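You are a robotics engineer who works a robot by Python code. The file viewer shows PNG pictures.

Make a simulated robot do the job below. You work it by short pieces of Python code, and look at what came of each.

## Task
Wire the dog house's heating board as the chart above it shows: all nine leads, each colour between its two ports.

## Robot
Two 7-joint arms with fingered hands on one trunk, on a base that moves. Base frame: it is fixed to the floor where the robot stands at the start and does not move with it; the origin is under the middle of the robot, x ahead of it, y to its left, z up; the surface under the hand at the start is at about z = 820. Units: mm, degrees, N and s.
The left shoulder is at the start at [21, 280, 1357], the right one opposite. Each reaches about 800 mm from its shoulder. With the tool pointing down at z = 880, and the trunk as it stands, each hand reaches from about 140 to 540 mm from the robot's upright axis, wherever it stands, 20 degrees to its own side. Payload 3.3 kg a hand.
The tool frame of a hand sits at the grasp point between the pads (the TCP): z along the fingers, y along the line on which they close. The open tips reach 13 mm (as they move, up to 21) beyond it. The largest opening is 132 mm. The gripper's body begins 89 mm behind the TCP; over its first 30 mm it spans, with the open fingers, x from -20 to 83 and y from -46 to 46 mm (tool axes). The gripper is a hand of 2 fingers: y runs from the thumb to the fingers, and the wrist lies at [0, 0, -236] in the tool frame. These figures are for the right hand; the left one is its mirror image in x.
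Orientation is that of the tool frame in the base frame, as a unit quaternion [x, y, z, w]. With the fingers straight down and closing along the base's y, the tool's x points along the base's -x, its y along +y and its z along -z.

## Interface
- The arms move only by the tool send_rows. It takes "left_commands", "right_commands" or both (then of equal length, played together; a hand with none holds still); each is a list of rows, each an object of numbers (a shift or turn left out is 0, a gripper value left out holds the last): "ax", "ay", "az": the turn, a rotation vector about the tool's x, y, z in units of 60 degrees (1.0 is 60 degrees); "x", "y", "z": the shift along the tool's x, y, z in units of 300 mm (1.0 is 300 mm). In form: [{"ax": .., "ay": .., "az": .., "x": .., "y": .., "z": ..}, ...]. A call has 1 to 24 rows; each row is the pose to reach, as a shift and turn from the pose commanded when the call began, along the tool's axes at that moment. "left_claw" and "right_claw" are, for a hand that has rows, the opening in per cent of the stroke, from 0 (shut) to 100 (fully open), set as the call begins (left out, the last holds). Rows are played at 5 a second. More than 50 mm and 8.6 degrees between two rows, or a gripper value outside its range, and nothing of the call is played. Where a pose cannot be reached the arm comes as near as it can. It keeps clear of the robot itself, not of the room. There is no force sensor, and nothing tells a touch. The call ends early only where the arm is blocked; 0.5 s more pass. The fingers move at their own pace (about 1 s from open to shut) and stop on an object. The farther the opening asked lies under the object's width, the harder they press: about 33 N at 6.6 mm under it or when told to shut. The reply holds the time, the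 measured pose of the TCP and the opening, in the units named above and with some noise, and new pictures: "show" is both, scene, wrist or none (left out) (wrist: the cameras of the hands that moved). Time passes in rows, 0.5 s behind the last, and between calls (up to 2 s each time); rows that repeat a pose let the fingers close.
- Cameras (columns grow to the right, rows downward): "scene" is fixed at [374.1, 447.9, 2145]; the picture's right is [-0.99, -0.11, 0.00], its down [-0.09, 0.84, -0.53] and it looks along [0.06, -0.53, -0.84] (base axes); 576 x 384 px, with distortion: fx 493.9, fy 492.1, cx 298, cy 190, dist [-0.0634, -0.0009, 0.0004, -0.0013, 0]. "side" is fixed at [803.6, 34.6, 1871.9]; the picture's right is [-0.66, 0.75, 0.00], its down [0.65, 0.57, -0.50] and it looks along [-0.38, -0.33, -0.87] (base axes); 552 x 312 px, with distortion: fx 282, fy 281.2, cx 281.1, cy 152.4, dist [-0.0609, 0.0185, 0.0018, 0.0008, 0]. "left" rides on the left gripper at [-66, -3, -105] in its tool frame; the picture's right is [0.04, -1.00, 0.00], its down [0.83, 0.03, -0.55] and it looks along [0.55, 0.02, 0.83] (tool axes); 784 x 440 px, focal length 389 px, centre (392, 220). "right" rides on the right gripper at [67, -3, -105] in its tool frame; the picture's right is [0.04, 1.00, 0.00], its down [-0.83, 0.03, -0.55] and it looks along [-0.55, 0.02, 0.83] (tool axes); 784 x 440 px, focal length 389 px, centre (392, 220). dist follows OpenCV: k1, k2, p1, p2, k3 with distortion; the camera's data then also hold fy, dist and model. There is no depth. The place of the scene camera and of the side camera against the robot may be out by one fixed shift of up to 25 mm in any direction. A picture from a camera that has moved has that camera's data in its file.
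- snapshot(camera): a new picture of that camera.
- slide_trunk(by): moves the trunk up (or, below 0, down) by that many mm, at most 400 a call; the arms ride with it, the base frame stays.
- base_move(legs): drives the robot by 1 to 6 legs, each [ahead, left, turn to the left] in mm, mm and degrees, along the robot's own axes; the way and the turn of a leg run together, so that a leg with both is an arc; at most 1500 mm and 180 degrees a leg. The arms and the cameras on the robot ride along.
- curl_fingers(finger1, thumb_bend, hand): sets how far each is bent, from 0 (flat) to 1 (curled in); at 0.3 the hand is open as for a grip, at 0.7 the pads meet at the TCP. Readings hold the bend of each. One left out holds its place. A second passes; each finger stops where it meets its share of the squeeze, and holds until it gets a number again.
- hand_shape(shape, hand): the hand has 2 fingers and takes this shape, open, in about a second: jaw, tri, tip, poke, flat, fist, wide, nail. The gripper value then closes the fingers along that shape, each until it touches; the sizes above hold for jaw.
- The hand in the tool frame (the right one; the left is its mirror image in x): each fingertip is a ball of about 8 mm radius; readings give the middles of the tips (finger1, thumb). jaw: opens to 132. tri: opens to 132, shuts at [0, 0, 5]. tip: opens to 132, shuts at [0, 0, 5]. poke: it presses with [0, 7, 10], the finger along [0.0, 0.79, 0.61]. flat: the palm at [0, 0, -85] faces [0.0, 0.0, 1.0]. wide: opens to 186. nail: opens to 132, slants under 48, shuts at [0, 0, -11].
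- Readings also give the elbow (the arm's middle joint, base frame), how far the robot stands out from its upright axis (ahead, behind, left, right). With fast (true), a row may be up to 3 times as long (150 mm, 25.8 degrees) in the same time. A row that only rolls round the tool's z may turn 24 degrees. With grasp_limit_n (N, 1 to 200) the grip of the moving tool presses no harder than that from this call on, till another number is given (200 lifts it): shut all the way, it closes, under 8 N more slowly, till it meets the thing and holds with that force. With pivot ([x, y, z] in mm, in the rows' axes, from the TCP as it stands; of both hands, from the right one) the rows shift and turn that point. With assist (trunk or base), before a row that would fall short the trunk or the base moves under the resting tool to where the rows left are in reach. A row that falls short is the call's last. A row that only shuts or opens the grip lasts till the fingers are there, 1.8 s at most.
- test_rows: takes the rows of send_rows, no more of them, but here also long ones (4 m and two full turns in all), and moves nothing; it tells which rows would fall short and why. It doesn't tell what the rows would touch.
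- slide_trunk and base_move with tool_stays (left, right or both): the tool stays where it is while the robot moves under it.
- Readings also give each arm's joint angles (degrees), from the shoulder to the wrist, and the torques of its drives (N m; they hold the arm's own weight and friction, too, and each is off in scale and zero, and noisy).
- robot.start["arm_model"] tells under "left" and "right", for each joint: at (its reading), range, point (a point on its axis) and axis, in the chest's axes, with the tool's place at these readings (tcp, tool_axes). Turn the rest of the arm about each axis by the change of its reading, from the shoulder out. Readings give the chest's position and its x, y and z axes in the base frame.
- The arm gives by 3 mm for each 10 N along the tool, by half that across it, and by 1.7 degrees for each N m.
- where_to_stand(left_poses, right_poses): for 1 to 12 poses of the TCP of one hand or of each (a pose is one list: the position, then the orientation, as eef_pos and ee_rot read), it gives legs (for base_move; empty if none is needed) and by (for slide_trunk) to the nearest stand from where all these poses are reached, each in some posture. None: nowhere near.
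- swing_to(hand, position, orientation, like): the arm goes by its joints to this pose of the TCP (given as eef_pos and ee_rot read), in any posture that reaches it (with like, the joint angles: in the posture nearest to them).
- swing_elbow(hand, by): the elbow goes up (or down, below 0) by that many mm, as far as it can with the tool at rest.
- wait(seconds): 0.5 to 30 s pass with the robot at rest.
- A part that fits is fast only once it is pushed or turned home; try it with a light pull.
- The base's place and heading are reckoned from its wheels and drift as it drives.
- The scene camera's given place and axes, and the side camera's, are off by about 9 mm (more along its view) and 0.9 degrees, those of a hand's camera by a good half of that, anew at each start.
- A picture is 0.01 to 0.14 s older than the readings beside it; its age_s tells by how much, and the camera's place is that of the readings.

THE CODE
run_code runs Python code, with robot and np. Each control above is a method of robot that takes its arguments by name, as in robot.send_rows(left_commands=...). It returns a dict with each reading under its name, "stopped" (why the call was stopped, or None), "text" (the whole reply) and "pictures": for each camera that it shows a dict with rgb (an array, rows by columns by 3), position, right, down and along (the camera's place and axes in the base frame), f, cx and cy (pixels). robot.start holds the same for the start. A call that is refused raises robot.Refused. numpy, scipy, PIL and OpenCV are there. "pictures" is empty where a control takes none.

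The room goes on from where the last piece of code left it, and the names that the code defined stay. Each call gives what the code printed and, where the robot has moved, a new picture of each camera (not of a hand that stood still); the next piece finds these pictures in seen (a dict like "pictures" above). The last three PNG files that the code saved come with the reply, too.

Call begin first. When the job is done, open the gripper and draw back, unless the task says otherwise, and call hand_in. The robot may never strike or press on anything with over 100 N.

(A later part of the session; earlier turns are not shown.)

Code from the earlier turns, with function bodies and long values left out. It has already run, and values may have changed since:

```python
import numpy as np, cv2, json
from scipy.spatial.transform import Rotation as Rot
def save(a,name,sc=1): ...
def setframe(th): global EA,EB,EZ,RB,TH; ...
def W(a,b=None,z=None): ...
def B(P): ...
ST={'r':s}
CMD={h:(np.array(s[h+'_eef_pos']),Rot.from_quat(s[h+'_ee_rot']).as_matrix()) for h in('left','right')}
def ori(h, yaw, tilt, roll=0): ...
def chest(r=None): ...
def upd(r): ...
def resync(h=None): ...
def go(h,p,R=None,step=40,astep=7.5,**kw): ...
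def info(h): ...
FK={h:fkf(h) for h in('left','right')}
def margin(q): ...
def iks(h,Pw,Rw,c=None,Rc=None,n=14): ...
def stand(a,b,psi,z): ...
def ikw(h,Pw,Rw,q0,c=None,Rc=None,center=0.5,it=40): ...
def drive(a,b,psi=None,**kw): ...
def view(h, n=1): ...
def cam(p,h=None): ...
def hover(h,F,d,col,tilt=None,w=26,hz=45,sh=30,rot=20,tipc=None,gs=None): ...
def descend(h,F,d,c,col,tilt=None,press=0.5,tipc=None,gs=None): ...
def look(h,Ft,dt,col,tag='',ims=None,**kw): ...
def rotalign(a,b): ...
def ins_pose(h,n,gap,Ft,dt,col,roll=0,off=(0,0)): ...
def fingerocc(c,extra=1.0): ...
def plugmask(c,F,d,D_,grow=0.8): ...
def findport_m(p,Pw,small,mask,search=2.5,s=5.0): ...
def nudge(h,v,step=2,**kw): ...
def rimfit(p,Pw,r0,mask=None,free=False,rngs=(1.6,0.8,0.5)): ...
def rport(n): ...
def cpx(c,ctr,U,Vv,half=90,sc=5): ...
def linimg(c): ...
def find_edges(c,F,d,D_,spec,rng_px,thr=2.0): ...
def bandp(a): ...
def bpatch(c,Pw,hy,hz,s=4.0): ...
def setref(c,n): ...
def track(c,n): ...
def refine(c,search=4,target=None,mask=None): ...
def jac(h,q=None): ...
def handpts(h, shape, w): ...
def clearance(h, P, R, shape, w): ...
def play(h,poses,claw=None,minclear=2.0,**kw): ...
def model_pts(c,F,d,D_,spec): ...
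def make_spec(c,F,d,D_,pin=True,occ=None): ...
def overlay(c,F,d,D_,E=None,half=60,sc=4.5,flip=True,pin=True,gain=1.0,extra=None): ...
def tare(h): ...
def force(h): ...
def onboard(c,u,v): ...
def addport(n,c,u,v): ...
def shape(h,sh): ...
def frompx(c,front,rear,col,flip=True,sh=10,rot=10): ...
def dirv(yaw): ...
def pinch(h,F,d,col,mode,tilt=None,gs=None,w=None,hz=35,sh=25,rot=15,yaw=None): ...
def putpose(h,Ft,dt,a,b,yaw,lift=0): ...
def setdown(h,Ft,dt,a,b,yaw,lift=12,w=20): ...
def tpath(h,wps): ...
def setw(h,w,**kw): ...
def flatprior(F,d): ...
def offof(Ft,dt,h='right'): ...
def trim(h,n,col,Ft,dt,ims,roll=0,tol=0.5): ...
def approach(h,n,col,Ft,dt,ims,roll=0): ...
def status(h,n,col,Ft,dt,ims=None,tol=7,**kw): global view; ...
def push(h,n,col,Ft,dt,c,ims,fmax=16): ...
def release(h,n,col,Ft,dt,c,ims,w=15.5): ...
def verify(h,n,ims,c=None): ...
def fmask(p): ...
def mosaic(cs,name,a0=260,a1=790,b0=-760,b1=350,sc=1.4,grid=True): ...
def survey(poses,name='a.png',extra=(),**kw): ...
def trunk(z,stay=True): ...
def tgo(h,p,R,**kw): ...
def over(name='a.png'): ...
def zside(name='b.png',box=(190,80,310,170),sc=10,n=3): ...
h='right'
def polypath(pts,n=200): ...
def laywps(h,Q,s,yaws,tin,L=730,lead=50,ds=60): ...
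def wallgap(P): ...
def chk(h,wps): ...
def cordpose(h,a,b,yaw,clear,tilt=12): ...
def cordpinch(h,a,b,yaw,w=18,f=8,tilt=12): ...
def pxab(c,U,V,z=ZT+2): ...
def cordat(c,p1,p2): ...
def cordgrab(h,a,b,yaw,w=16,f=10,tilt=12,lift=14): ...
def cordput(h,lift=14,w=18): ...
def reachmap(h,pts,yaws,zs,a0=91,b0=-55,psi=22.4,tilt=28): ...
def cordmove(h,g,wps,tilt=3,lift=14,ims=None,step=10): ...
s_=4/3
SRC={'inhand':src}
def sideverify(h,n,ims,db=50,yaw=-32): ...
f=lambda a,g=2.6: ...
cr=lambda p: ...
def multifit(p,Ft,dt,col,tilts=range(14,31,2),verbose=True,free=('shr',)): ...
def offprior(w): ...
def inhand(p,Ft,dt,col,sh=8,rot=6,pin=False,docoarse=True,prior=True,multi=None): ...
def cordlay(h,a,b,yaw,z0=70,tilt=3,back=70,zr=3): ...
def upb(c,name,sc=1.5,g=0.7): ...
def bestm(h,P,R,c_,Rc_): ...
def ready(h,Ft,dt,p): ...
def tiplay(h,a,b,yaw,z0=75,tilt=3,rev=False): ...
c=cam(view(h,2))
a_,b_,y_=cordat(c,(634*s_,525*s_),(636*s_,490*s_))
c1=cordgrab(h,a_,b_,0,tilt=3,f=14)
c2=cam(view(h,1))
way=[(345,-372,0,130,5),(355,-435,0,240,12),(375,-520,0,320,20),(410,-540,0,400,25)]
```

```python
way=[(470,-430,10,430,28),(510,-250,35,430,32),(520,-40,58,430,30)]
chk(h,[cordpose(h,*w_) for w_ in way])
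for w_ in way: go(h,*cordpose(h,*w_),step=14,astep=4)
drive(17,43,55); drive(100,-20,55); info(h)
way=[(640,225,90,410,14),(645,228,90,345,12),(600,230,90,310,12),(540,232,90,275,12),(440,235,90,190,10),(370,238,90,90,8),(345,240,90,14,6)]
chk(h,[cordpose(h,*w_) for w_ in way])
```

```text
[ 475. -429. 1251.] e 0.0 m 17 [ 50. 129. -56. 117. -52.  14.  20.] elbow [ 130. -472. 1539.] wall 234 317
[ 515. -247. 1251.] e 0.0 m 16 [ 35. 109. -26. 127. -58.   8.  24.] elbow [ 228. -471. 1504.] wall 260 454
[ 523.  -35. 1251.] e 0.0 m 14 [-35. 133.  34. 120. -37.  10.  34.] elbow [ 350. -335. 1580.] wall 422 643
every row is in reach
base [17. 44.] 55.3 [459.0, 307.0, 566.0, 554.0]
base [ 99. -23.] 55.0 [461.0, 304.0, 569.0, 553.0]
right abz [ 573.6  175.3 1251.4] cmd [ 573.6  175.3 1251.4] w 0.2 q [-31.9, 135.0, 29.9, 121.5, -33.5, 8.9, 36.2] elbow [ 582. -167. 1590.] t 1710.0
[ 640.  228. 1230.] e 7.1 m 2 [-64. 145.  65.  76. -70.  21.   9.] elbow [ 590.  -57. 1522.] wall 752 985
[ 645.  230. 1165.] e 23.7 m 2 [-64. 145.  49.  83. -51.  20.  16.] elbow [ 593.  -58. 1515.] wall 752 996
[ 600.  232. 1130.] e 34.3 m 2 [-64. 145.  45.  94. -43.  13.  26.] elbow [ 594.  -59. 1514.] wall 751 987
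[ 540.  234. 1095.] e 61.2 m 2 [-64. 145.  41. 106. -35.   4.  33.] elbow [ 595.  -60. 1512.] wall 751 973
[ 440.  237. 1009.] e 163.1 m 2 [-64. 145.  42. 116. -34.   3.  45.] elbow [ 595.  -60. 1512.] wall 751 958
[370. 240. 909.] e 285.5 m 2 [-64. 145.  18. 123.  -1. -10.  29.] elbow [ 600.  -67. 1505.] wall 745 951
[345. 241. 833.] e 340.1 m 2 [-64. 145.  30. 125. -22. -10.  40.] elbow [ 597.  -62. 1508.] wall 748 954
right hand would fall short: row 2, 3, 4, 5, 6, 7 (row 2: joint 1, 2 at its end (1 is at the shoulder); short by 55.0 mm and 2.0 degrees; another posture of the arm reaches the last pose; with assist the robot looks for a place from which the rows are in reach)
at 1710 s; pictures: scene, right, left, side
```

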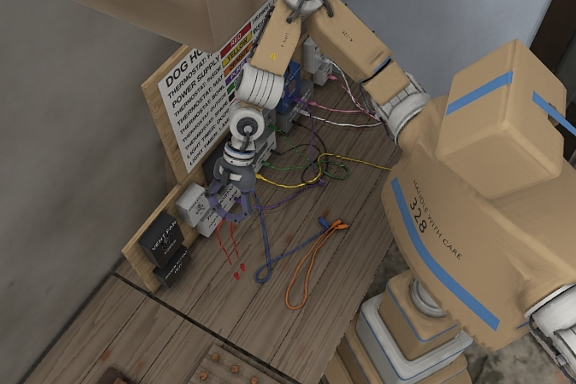

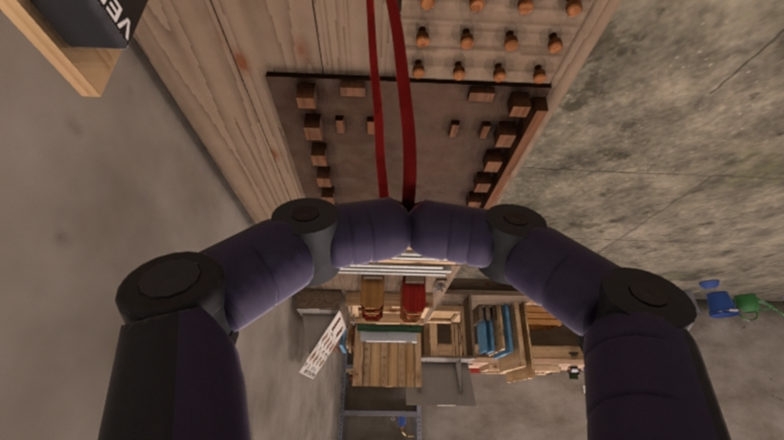

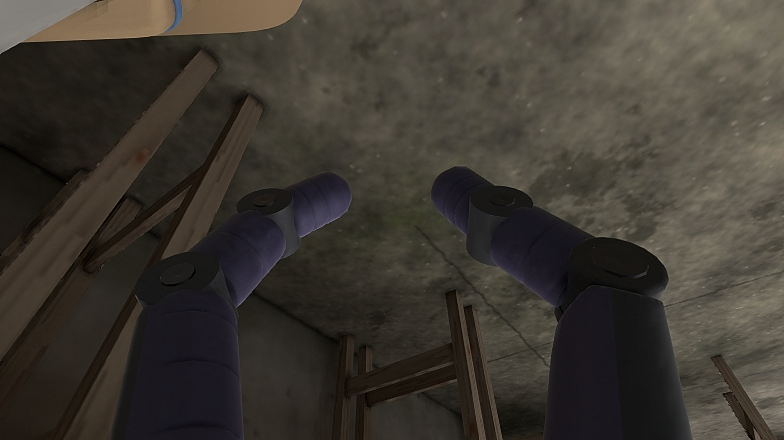

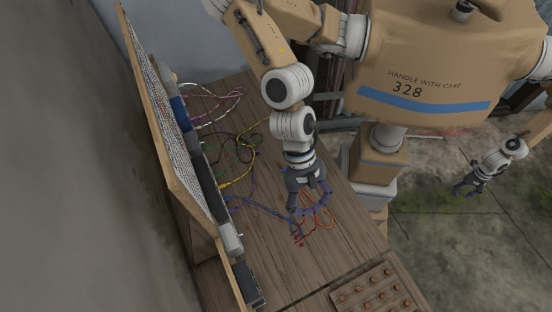

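```python
def selfmotion(h,sgn,n=200,st=2.0):
    q=np.array(ST['r'][h+'_joint angles'],float); P,R=CMD[h]; out=[]; v0=None
    for i in range(n):
        J,_=jac(h,q); v=np.linalg.svd(J)[2][-1]
        v=v*(np.sign(v[0])*sgn if v0 is None else np.sign(v@v0)); v0=v
        q2,e,pts=ikw(h,P,R,q+v*st,center=0.0,it=10)
        if e>1.5 or margin(q2)<2.5: break
        q=q2; out.append((q.copy(),pts[3]))
    return out
for sg in(1,-1):
    o_=selfmotion(h,sg); print(sg,len(o_))
    for q,e in o_[::12]+o_[-1:]: print('  ',q.round(0),e.round(0))
```

```text
1 200
   [-32. 134.  29. 121. -33.  10.  35.] [ 577. -169. 1589.]
   [-33. 133.  31. 121. -35.   9.  34.] [ 580. -170. 1584.]
   [-34. 132.  33. 120. -37.   9.  34.] [ 583. -171. 1580.]
   [-35. 131.  35. 120. -39.   9.  34.] [ 586. -172. 1575.]
   [-36. 130.  37. 120. -40.   9.  33.] [ 589. -173. 1571.]
   [-37. 129.  39. 120. -42.   9.  33.] [ 591. -174. 1567.]
   [-38. 128.  41. 120. -43.   8.  33.] [ 593. -175. 1563.]
   [-39. 128.  43. 120. -45.   8.  32.] [ 595. -175. 1559.]
   [-40. 127.  44. 120. -46.   8.  32.] [ 597. -176. 1555.]
   [-41. 126.  46. 120. -47.   8.  32.] [ 599. -176. 1552.]
   [-42. 126.  48. 120. -48.   8.  31.] [ 601. -176. 1548.]
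   [-44. 125.  50. 120. -50.   7.  31.] [ 602. -177. 1545.]
   [-45. 125.  51. 120. -51.   7.  31.] [ 604. -177. 1542.]
   [-46. 124.  53. 120. -52.   7.  31.] [ 605. -177. 1538.]
   [-47. 124.  55. 120. -53.   7.  31.] [ 606. -177. 1535.]
   [-48. 124.  56. 119. -54.   7.  30.] [ 608. -177. 1533.]
   [-49. 123.  58. 119. -55.   7.  30.] [ 609. -177. 1530.]
   [-49. 123.  59. 119. -55.   6.  30.] [ 609. -177. 1528.]
-1 91
   [-32. 134.  29. 121. -33.  10.  35.] [ 577. -168. 1590.]
   [-31. 135.  27. 121. -31.  10.  35.] [ 573. -167. 1594.]
   [-30. 137.  25. 121. -29.  10.  36.] [ 570. -165. 1599.]
   [-29. 138.  23. 121. -27.  10.  36.] [ 566. -162. 1604.]
   [-29. 139.  21. 121. -25.  10.  36.] [ 562. -160. 1609.]
   [-28. 141.  19. 121. -23.  10.  37.] [ 558. -157. 1614.]
   [-27. 142.  17. 121. -21.  11.  37.] [ 553. -154. 1618.]
   [-27. 144.  15. 121. -18.  11.  38.] [ 549. -151. 1623.]
   [-26. 144.  14. 121. -17.  11.  38.] [ 546. -149. 1626.]
at 1710 s; pictures: none, as the robot has not moved
```

```python
import inspect
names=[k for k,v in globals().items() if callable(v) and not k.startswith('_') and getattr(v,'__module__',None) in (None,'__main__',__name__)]
print(names)
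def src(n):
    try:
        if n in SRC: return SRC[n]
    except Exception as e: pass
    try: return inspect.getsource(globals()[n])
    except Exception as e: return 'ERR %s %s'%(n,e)
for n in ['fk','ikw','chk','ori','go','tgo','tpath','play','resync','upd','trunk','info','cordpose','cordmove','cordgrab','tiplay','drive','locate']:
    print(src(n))
```

```text
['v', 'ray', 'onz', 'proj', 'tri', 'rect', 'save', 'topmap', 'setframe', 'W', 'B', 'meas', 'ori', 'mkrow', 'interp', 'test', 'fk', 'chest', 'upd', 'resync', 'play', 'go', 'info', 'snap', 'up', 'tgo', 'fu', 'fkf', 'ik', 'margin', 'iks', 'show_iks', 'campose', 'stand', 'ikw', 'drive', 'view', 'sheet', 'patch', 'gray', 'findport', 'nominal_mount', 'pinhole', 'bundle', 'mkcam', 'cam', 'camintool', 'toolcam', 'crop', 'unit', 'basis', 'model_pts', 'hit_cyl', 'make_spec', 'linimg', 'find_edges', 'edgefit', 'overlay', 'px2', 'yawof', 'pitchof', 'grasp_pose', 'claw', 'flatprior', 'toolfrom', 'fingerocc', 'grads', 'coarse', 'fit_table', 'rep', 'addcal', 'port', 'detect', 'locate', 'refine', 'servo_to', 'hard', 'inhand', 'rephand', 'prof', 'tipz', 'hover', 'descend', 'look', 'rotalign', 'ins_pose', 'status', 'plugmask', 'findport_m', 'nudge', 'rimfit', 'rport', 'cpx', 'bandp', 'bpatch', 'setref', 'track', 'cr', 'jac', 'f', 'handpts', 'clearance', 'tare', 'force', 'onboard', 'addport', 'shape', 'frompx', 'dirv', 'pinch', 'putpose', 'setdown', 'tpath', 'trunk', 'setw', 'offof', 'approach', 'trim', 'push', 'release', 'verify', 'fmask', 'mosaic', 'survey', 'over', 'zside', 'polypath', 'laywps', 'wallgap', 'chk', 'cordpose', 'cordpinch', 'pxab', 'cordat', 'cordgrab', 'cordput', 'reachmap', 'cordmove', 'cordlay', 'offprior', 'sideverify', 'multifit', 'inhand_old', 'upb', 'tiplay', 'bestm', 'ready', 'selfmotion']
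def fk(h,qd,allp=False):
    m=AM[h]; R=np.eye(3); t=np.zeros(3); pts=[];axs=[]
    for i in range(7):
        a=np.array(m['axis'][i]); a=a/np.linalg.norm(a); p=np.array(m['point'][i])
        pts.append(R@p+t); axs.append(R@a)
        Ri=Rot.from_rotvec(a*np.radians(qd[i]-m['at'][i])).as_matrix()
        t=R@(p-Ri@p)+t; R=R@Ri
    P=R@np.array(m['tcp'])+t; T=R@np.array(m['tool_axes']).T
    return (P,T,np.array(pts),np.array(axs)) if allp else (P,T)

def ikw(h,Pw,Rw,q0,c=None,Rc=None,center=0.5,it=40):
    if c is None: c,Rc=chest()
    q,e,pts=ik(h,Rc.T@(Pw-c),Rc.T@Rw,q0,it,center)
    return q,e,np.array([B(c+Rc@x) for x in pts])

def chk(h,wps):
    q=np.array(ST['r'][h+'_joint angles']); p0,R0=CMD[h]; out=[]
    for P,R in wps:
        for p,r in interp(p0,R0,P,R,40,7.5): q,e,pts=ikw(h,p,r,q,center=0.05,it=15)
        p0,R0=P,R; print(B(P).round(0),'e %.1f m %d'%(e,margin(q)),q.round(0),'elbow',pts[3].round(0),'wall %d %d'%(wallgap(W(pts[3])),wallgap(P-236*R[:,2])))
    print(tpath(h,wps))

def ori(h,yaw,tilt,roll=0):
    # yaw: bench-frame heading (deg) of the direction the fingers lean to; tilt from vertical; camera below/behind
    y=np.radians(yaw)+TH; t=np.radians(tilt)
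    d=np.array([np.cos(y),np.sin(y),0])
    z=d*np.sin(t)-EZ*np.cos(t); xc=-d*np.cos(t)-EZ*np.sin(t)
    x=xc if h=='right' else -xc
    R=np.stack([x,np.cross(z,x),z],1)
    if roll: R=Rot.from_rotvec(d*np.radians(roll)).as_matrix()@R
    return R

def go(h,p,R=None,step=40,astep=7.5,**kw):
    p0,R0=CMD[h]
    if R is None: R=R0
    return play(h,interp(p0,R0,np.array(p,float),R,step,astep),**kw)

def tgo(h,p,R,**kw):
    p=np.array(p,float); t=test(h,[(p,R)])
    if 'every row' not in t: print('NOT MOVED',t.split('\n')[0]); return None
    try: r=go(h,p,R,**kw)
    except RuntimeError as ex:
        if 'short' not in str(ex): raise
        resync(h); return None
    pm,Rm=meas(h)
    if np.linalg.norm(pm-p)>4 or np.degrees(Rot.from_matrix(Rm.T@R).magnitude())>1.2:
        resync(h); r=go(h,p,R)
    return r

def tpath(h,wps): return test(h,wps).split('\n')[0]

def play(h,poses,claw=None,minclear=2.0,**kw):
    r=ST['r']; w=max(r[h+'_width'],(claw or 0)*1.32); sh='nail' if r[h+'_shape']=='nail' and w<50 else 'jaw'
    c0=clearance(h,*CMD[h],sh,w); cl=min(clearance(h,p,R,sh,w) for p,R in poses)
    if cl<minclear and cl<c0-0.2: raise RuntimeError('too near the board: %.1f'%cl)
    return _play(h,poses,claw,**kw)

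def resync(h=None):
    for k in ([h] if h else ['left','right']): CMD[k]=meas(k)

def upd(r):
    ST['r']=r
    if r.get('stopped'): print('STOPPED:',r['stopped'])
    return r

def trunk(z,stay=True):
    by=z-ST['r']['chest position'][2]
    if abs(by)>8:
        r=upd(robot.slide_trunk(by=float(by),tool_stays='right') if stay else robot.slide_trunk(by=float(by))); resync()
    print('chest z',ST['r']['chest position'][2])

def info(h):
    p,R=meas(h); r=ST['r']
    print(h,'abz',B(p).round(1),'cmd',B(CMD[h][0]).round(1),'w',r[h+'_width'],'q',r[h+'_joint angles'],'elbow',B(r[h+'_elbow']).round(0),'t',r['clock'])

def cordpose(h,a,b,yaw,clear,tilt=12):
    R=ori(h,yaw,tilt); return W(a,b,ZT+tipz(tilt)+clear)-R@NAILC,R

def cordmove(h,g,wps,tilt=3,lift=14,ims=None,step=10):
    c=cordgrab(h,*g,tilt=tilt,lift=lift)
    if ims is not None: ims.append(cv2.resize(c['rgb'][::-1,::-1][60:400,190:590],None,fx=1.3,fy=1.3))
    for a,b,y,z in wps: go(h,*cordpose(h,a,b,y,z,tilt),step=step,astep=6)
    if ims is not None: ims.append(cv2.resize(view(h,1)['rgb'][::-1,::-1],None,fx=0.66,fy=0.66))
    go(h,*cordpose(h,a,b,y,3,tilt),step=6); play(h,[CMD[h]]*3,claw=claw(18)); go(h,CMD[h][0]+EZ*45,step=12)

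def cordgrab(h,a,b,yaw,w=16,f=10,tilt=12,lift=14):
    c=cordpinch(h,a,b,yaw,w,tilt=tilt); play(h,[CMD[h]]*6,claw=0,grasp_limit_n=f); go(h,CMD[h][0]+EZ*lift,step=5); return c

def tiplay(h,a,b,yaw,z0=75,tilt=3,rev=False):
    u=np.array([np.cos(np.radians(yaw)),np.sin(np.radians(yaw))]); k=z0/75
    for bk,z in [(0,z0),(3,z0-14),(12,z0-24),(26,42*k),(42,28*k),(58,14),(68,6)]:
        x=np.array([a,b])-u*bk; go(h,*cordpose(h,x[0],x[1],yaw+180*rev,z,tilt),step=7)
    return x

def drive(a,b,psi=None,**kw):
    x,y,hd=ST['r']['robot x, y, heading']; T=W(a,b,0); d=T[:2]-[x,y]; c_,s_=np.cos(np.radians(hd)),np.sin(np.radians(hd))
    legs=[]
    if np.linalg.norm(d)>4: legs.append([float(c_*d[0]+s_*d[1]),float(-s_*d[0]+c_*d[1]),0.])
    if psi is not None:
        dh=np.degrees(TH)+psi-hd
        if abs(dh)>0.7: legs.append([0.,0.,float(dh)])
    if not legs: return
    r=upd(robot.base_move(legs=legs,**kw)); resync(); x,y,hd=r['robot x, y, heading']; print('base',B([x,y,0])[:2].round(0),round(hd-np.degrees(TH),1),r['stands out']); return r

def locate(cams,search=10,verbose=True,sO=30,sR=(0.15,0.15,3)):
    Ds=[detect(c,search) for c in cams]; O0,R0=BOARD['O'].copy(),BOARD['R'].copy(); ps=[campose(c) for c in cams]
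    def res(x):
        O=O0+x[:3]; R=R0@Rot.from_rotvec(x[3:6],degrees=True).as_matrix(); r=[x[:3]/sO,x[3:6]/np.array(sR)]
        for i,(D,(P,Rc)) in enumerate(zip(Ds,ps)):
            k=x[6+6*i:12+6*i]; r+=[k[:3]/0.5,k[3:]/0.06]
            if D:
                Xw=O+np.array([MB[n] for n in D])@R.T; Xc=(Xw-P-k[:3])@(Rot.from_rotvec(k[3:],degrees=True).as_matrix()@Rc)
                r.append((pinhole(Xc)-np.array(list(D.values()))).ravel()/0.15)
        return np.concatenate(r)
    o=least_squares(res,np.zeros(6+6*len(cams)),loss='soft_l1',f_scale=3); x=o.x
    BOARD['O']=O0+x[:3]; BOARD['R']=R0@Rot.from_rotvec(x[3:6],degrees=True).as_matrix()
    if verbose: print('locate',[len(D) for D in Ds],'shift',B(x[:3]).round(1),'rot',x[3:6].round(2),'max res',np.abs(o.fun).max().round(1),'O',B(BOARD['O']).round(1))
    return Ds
at 1710 s; pictures: none, as the robot has not moved
```

```python
h='right'
q0=np.array(ST['r'][h+'_joint angles'],float); c_,Rc_=chest()
def jpath(q0,q1,n=8):
    for t in np.linspace(0,1,n+1):
        q=q0+(q1-q0)*t; p,T,pts,ax=FK[h](q); P=c_+Rc_@p; R=Rc_@T
        zz=B(R[:,2])
        print('%.2f'%t,B(P).round(0),'tilt %.0f'%np.degrees(np.arccos(-zz[2])),'elbow',B(c_+Rc_@pts[3]).round(0),'wrist',B(P-236*R[:,2]).round(0))
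for tgt in [(574,175,1251,90,30),(520,200,1260,90,25)]:
    P=W(*tgt[:3]); R=ori(h,tgt[3],tgt[4])
    sols=iks(h,P,R,n=30)
    print(tgt)
    for q,m,el in sols: print('  ',q.round(0),round(m),el.round(0))
sols=iks(h,*CMD[h],n=30)
for q,m,el in sols[:3]:
    print('to',q.round(0)); jpath(q0,q)
over('a.png')
```

```text
(574, 175, 1251, 90, 30)
   [-36. 130.  37. 120. -40.   9.  32.] 17 [ 589. -173. 1570.]
   [115.  60. -99. 118. -68.   4.  27.] 16 [ 622. -172. 1490.]
   [137. -17. 132. 118.  67.   4.  56.] 6 [ 401.   44. 1617.]
(520, 200, 1260, 90, 25)
   [ 121.   46. -104.  118.  -67.    7.   41.] 17 [ 603. -113. 1532.]
   [-42. 140.  50. 120. -48.  11.  45.] 7 [ 575. -120. 1587.]
   [-64. 134.  83. 118. -72.   6.  40.] 2 [ 608. -110. 1517.]
to [-36. 130.  37. 120. -40.   9.  33.]
0.00 [ 568.  177. 1254.] tilt 30 elbow [ 575. -165. 1593.] wrist [ 565.   59. 1458.]
0.12 [ 568.  177. 1253.] tilt 30 elbow [ 577. -166. 1590.] wrist [ 566.   59. 1457.]
0.25 [ 569.  177. 1253.] tilt 30 elbow [ 578. -167. 1587.] wrist [ 567.   59. 1457.]
0.38 [ 569.  177. 1253.] tilt 30 elbow [ 580. -168. 1584.] wrist [ 568.   59. 1457.]
0.50 [ 570.  177. 1252.] tilt 30 elbow [ 582. -169. 1582.] wrist [ 569.   58. 1457.]
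0.62 [ 571.  177. 1252.] tilt 30 elbow [ 584. -170. 1579.] wrist [ 570.   58. 1456.]
0.75 [ 572.  176. 1252.] tilt 30 elbow [ 586. -171. 1576.] wrist [ 571.   58. 1456.]
0.88 [ 573.  176. 1252.] tilt 30 elbow [ 587. -172. 1573.] wrist [ 572.   57. 1456.]
1.00 [ 574.  175. 1251.] tilt 30 elbow [ 589. -174. 1570.] wrist [ 573.   57. 1456.]
to [115.  60. -99. 118. -68.   4.  28.]
0.00 [ 568.  177. 1254.] tilt 30 elbow [ 575. -165. 1593.] wrist [ 565.   59. 1458.]
0.12 [ 655.  119. 1286.] tilt 35 elbow [ 566. -241. 1586.] wrist [ 613.   -9. 1480.]
0.25 [ 696.   68. 1289.] tilt 38 elbow [ 562. -299. 1552.] wrist [ 641.  -68. 1474.]
0.38 [ 701.   49. 1269.] tilt 41 elbow [ 565. -329. 1503.] wrist [ 652.  -97. 1448.]
0.50 [ 679.   66. 1245.] tilt 42 elbow [ 577. -328. 1455.] wrist [ 653.  -91. 1419.]
0.62 [ 642.  104. 1230.] tilt 43 elbow [ 596. -300. 1422.] wrist [ 643.  -58. 1402.]
0.75 [ 601.  143. 1229.] tilt 42 elbow [ 615. -256. 1417.] wrist [ 624.  -13. 1404.]
0.88 [ 573.  169. 1236.] tilt 37 elbow [ 626. -209. 1441.] wrist [ 598.   29. 1424.]
1.00 [ 574.  175. 1251.] tilt 30 elbow [ 622. -172. 1490.] wrist [ 573.   57. 1456.]
to [137. -17. 132. 118.  67.   4.  56.]
0.00 [ 568.  177. 1254.] tilt 30 elbow [ 575. -165. 1593.] wrist [ 565.   59. 1458.]
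0.12 [ 531.  223. 1555.] tilt 78 elbow [ 572. -270. 1561.] wrist [ 555.   -7. 1603.]
0.25 [ 458.   29. 1821.] tilt 125 elbow [ 575. -324. 1483.] wrist [ 527. -153. 1687.]
0.38 [ 388. -310. 1858.] tilt 149 elbow [ 591. -308. 1398.] wrist [ 508. -319. 1655.]
0.50 [ 392. -573. 1636.] tilt 118 elbow [ 613. -230. 1349.] wrist [ 525. -413. 1525.]
0.62 [ 489. -590. 1315.] tilt 74 elbow [ 621. -122. 1364.] wrist [ 580. -382. 1380.]
0.75 [ 612. -365. 1112.] tilt 32 elbow [ 593.  -23. 1437.] wrist [ 637. -243. 1312.]
0.88 [ 658.  -55. 1118.] tilt 5 elbow [ 517.   36. 1537.] wrist [ 643.  -72. 1353.]
1.00 [ 574.  175. 1251.] tilt 30 elbow [ 400.   44. 1618.] wrist [ 573.   57. 1456.]
at 1713 s; pictures: a.png
```

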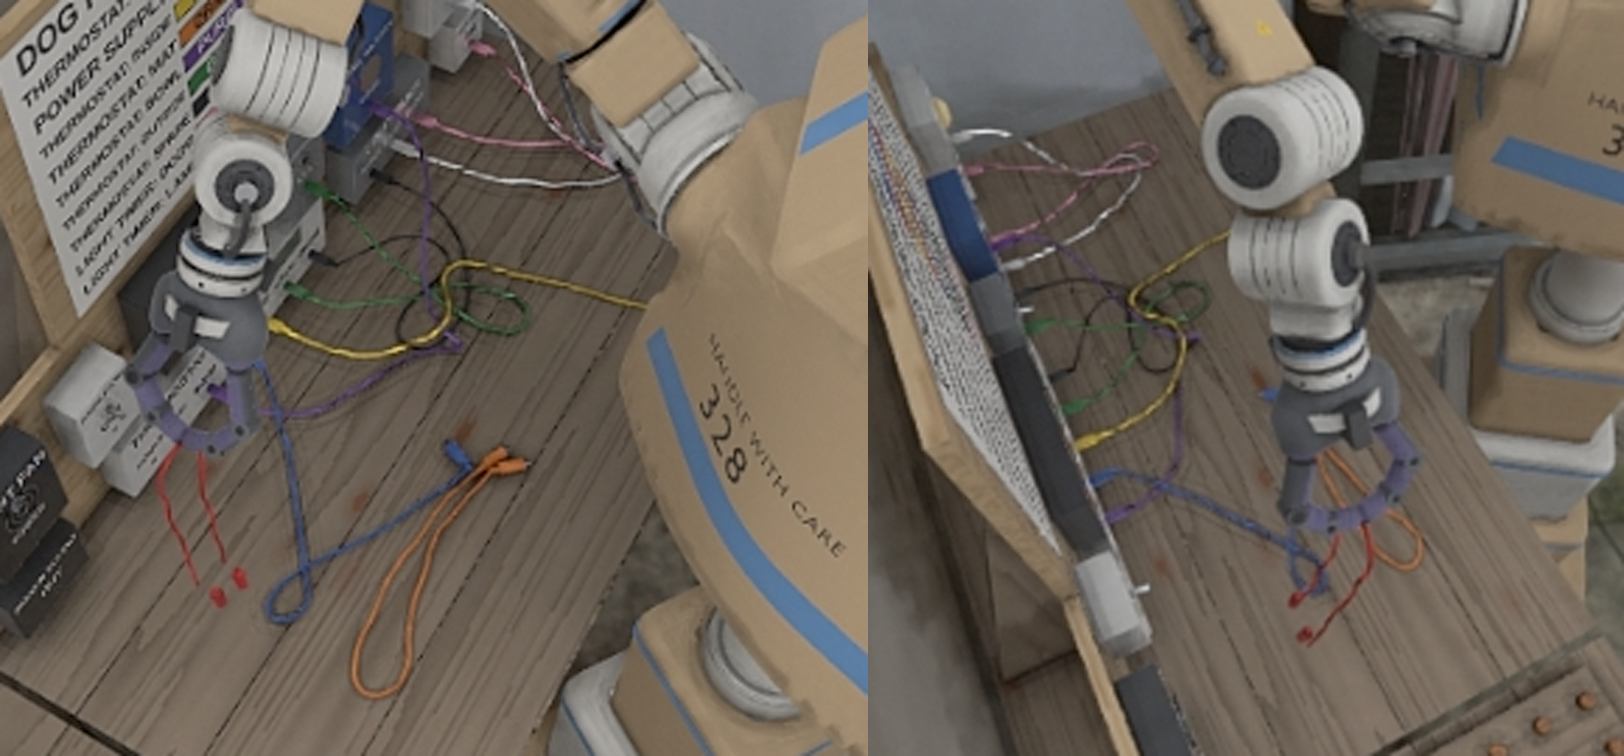

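```python
drive(15,-23)
info(h)
P,R=CMD[h]
qt=[115.,60.,-99.,118.,-68.,4.,27.]
try:
    r=upd(robot.swing_to(hand='right',position=[float(x) for x in P+EZ*10],orientation=[float(x) for x in Rot.from_matrix(R).as_quat()],like=qt)); resync(); print(r['text'][:300])
except robot.Refused as ex: print('refused',ex)
info(h)
upd(robot.wait(seconds=2))
over('a.png')
```

```text
base [ 18. -23.] 55.2 [461.0, 307.0, 570.0, 551.0]
right abz [ 488.3  176.6 1251.6] cmd [ 488.3  176.6 1251.6] w 0.2 q [-32.0, 135.1, 30.0, 121.4, -33.5, 9.0, 36.2] elbow [ 497. -170. 1592.] t 1716.8
refused it found no way there; nothing moved
right abz [ 488.3  176.6 1251.6] cmd [ 488.3  176.6 1251.6] w 0.2 q [-32.0, 135.1, 30.0, 121.4, -33.5, 9.0, 36.2] elbow [ 497. -170. 1592.] t 1716.8
at 1719 s; pictures: scene, right, left, side, a.png
```

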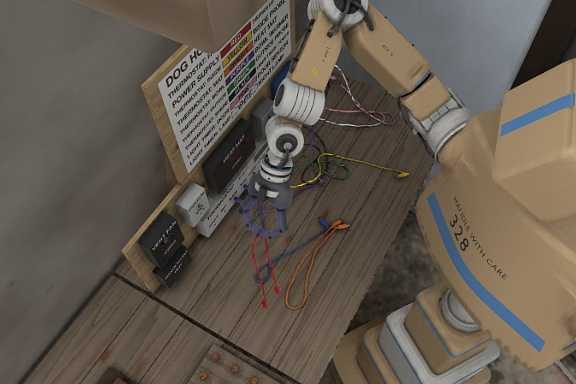

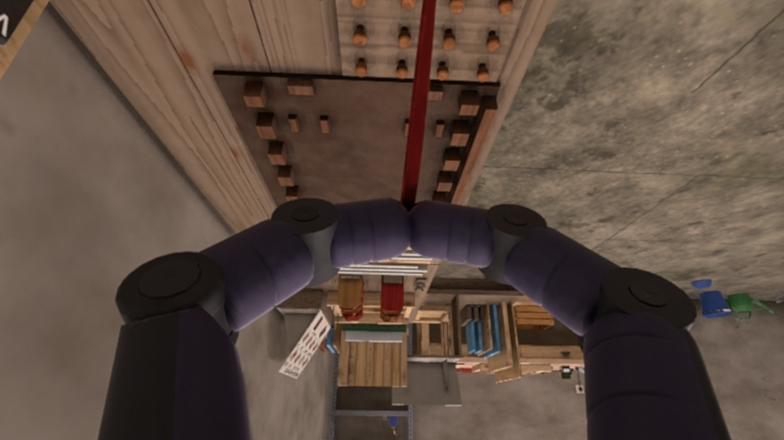

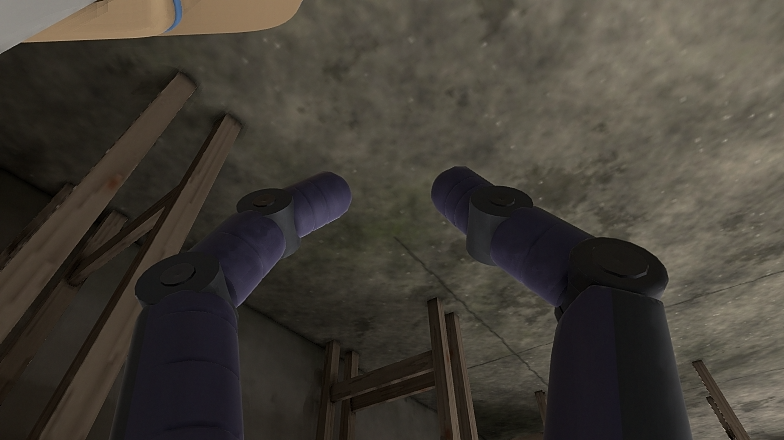

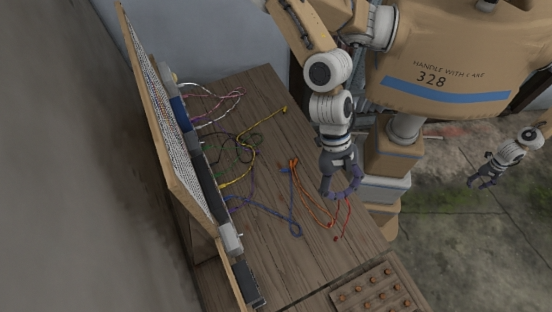

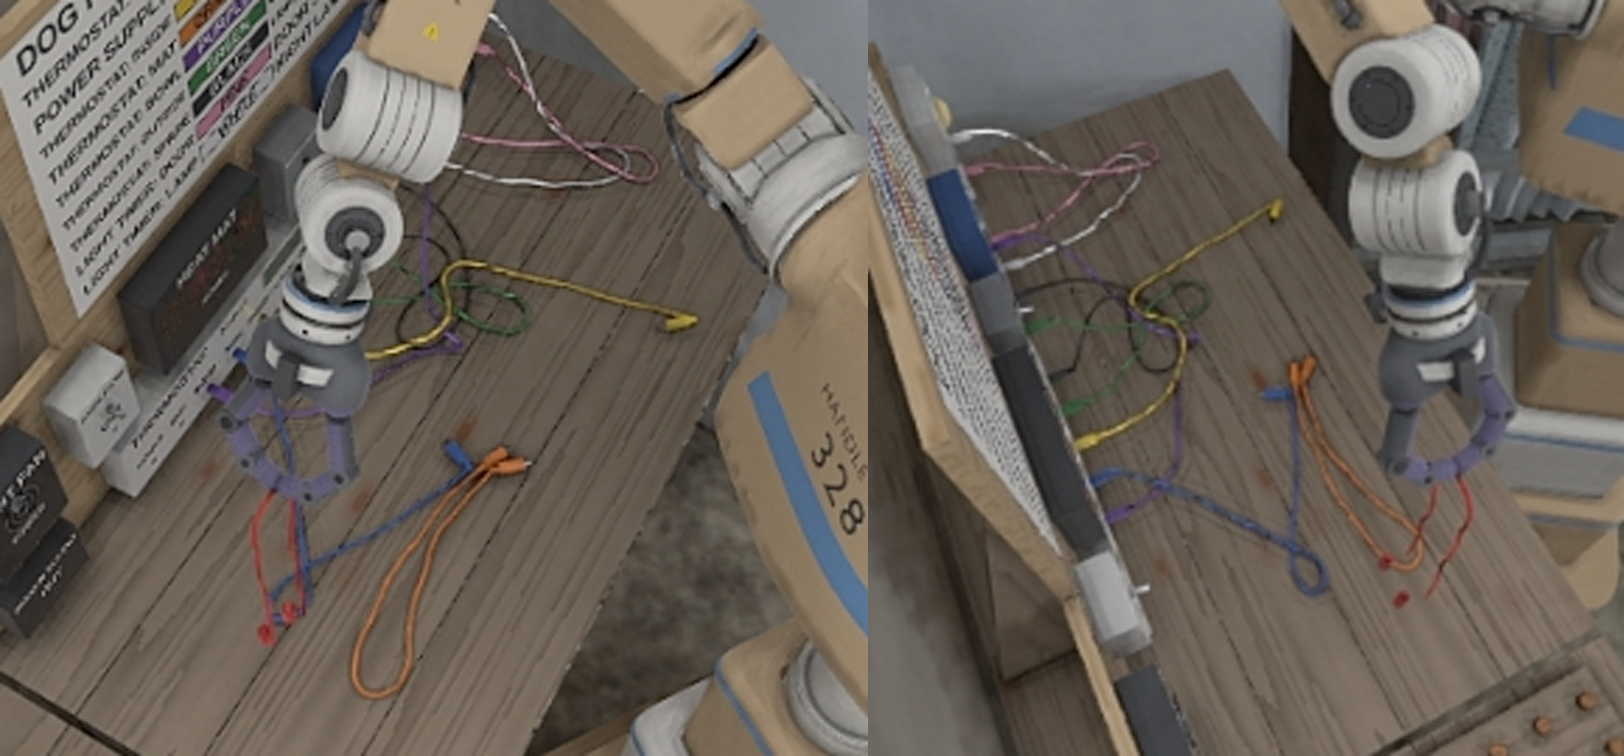

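```python
def fkw(h,q):
    c_,Rc_=chest(); p,T,pts,ax=FK[h](np.array(q,float)); return c_+Rc_@p,Rc_@T,np.array([B(c_+Rc_@x) for x in pts])
def swing(h,P,R,like):
    try:
        r=upd(robot.swing_to(hand=h,position=[float(x) for x in P],orientation=[float(x) for x in Rot.from_matrix(R).as_quat()],like=[float(x) for x in like])); resync(); info(h); return r
    except robot.Refused as ex: print('refused',ex)
q0=np.array(ST['r'][h+'_joint angles'],float); qt=np.array([115.,60.,-99.,118.,-68.,4.,27.])
q=q0+(qt-q0)*0.45; P,R,pts=fkw(h,q); print(q.round(0),B(P).round(0),pts[3].round(0))
r=swing(h,P,R,q)
```

```text
[ 34. 101. -28. 120. -49.   7.  32.] [ 607.   53. 1254.] [ 487. -333. 1473.]
right abz [ 607.8   52.9 1254.4] cmd [ 607.8   52.9 1254.4] w 0.2 q [31.9, 101.7, -24.0, 121.4, -50.4, 6.7, 34.3] elbow [ 491. -335. 1471.] t 1724.6
at 1725 s; pictures: scene, right, side
```

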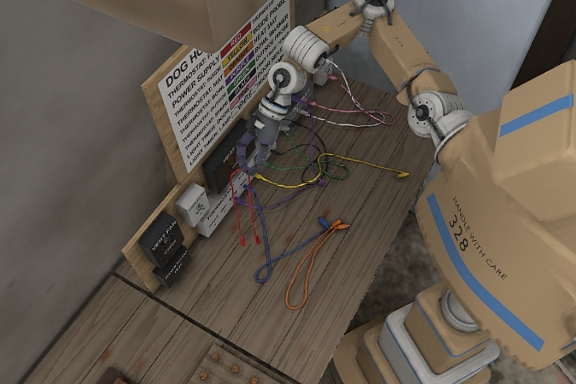

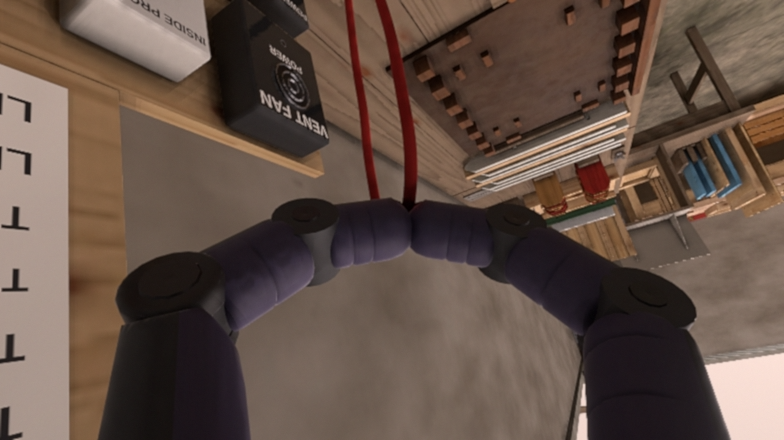

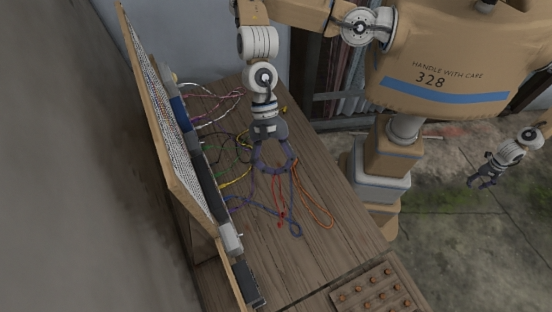

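```python
q=q0+(qt-q0)*0.78; P,R,pts=fkw(h,q); print(q.round(0),B(P).round(0),pts[3].round(0))
r=swing(h,P,R,q)
for (a_,b_,cl,tl) in [(645,228,345,30),(645,228,345,20),(600,232,310,20),(540,235,275,15),(440,235,190,10),(370,235,90,6),(345,235,14,3)]:
    P,R=cordpose(h,a_,b_,90,cl,tl); out=[]
    for st_ in [(18,-23,55,1420),(100,-20,55,1420),(100,-20,55,1470),(100,-20,55,1310),(18,-23,55,1310)]:
        out.append(round(bestm(h,P,R,*stand(*st_))))
    print((a_,b_,cl,tl),out)
```

```text
[ 83.  76. -71. 119. -60.   5.  29.] [ 510.  149. 1227.] [ 534. -246. 1418.]
right abz [ 509.8  150.2 1226.3] cmd [ 509.8  150.2 1226.3] w 0.2 q [76.3, 75.4, -63.6, 120.0, -62.3, 3.1, 29.8] elbow [ 540. -243. 1416.] t 1728.8
(645, 228, 345, 30) [23, 24, 28, 18, 17]
(645, 228, 345, 20) [17, 18, 21, 14, 15]
(600, 232, 310, 20) [20, 20, 23, 16, 14]
(540, 235, 275, 15) [19, 20, 21, 17, 15]
(440, 235, 190, 10) [20, 20, 21, 19, 18]
(370, 235, 90, 6) [21, 19, 25, 18, 18]
(345, 235, 14, 3) [21, 18, 9, 16, 18]
at 1729 s; pictures: scene, right, side
```

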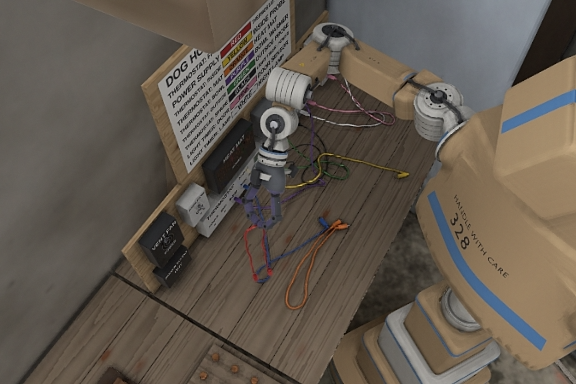

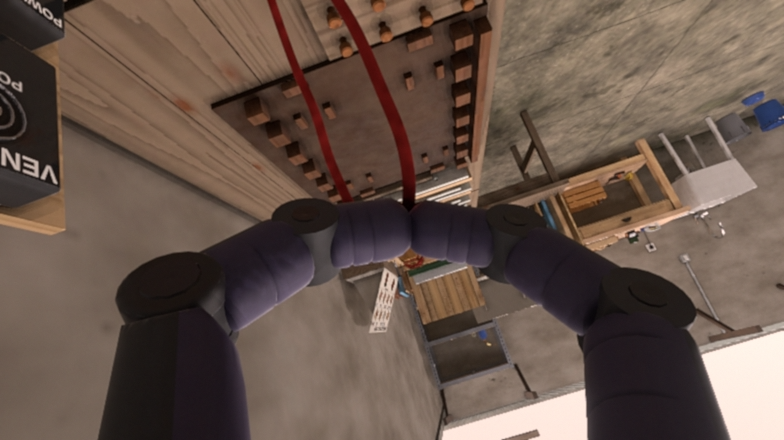

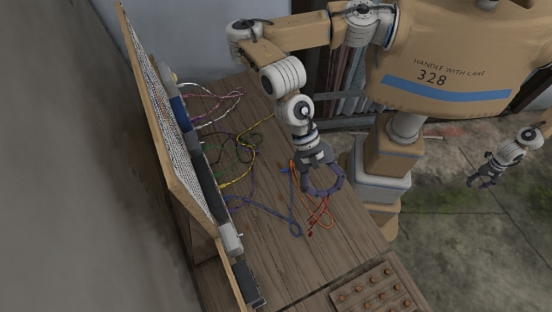

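```python
wps=[cordpose(h,640,228,90,400,30)]+[cordpose(h,a_,b_,90,cl,tl) for (a_,b_,cl,tl) in [(645,228,345,28),(600,232,310,22),(540,235,275,15),(440,235,190,10),(370,235,90,6),(345,235,14,3)]]
chk(h,wps)
```

```text
[ 640.  234. 1221.] e 0.0 m 11 [ 95.  46. -84.  60. -72.   9. -18.] elbow [ 535.  -89. 1452.] wall 707 931
[ 645.  233. 1166.] e 0.0 m 17 [ 91.  44. -88.  57. -66.   9. -20.] elbow [ 534.  -80. 1431.] wall 715 939
[ 600.  236. 1130.] e 0.0 m 16 [ 88.  41. -90.  65. -67.   4. -11.] elbow [ 529.  -67. 1420.] wall 727 952
[ 540.  238. 1095.] e 0.0 m 14 [ 86.  35. -92.  71. -70.  -1.   1.] elbow [ 518.  -39. 1411.] wall 751 965
[ 440.  237. 1009.] e 0.0 m 18 [ 78.  25. -97.  78. -65. -11.  16.] elbow [ 489.   -2. 1366.] wall 780 958
[370. 236. 909.] e 0.0 m 25 [  66.   11. -101.   62.  -59.  -15.   14.] elbow [ 428.   34. 1302.] wall 799 956
[345. 236. 833.] e 0.0 m 16 [  55.   -6. -104.   26.  -51.   -7.   -1.] elbow [ 338.   58. 1257.] wall 800 961
every row is in reach
at 1731 s; pictures: scene, side
```

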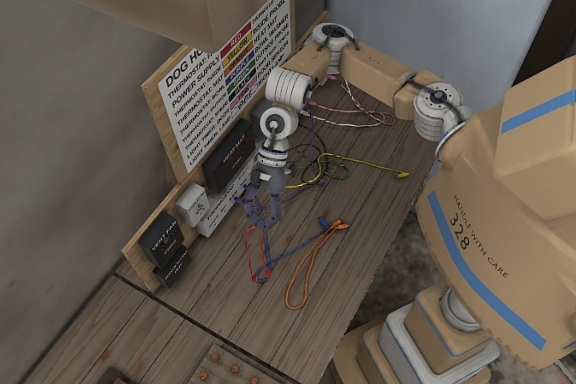

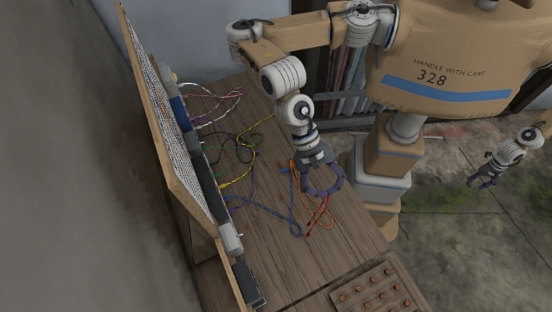

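```python
go(h,*wps[0],step=12,astep=3); upd(robot.wait(seconds=3)); info(h); over('a.png')
```

```text
right abz [ 640.3  232.9 1224.9] cmd [ 640.   233.5 1221.1] w 0.2 q [97.1, 46.2, -85.1, 62.5, -72.2, 9.1, -16.5] elbow [ 541.  -96. 1454.] t 1740.1
at 1740 s; pictures: scene, right, side, a.png
```

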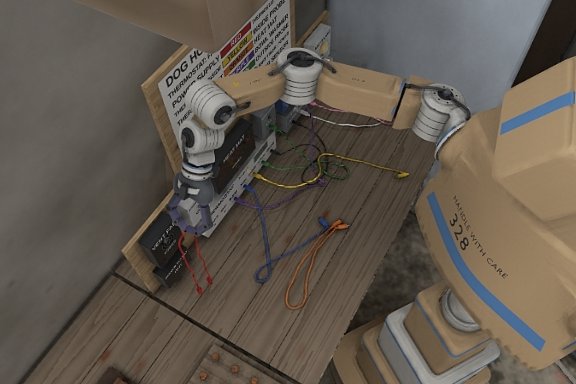

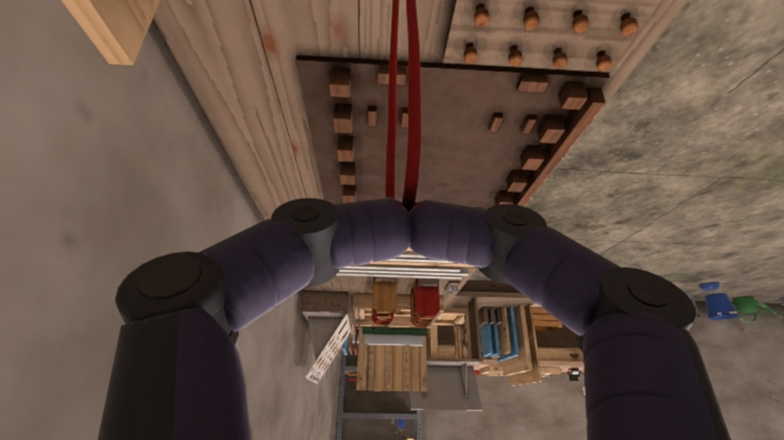

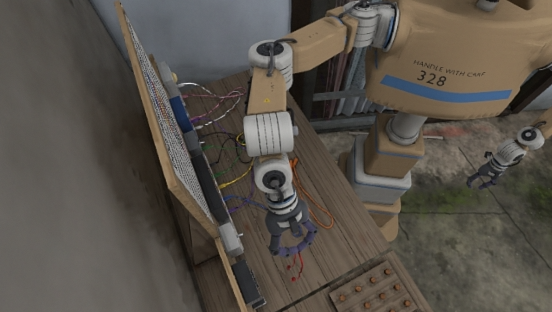

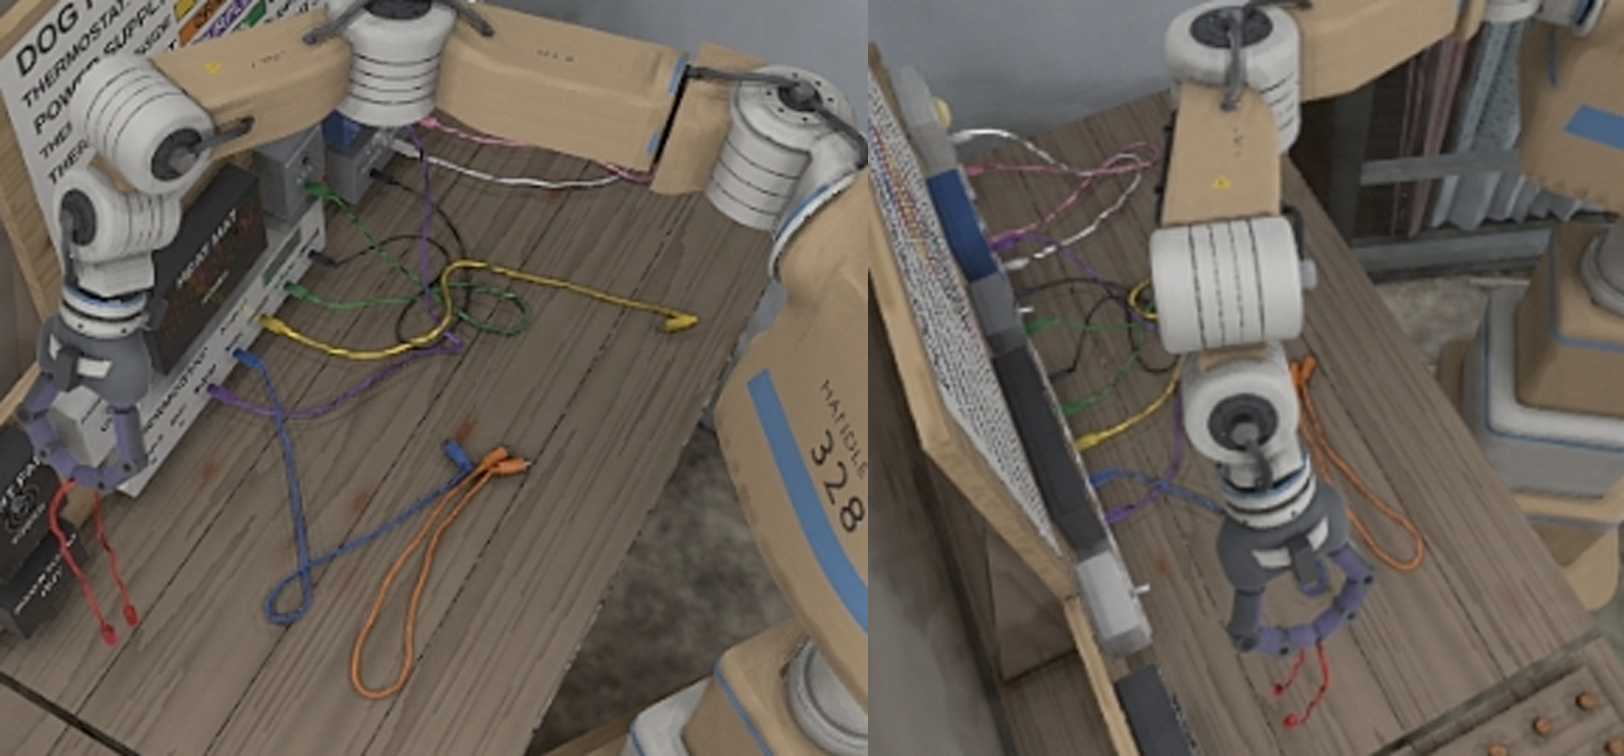

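```python
go(h,*cordpose(h,645,225,90,352,28),step=8,astep=3)
go(h,*cordpose(h,632,226,90,335,26),step=5,astep=3)
go(h,*cordpose(h,600,228,90,310,22),step=6,astep=3)
go(h,*cordpose(h,540,230,90,275,15),step=8,astep=3)
info(h); over('a.png')
```

```text
right abz [ 539.2  233.4 1095.3] cmd [ 540.   232.8 1094.8] w 0.2 q [84.4, 36.8, -86.9, 74.4, -73.0, -4.9, 1.1] elbow [ 524.  -50. 1403.] t 1750.6
at 1751 s; pictures: scene, right, side, a.png
```

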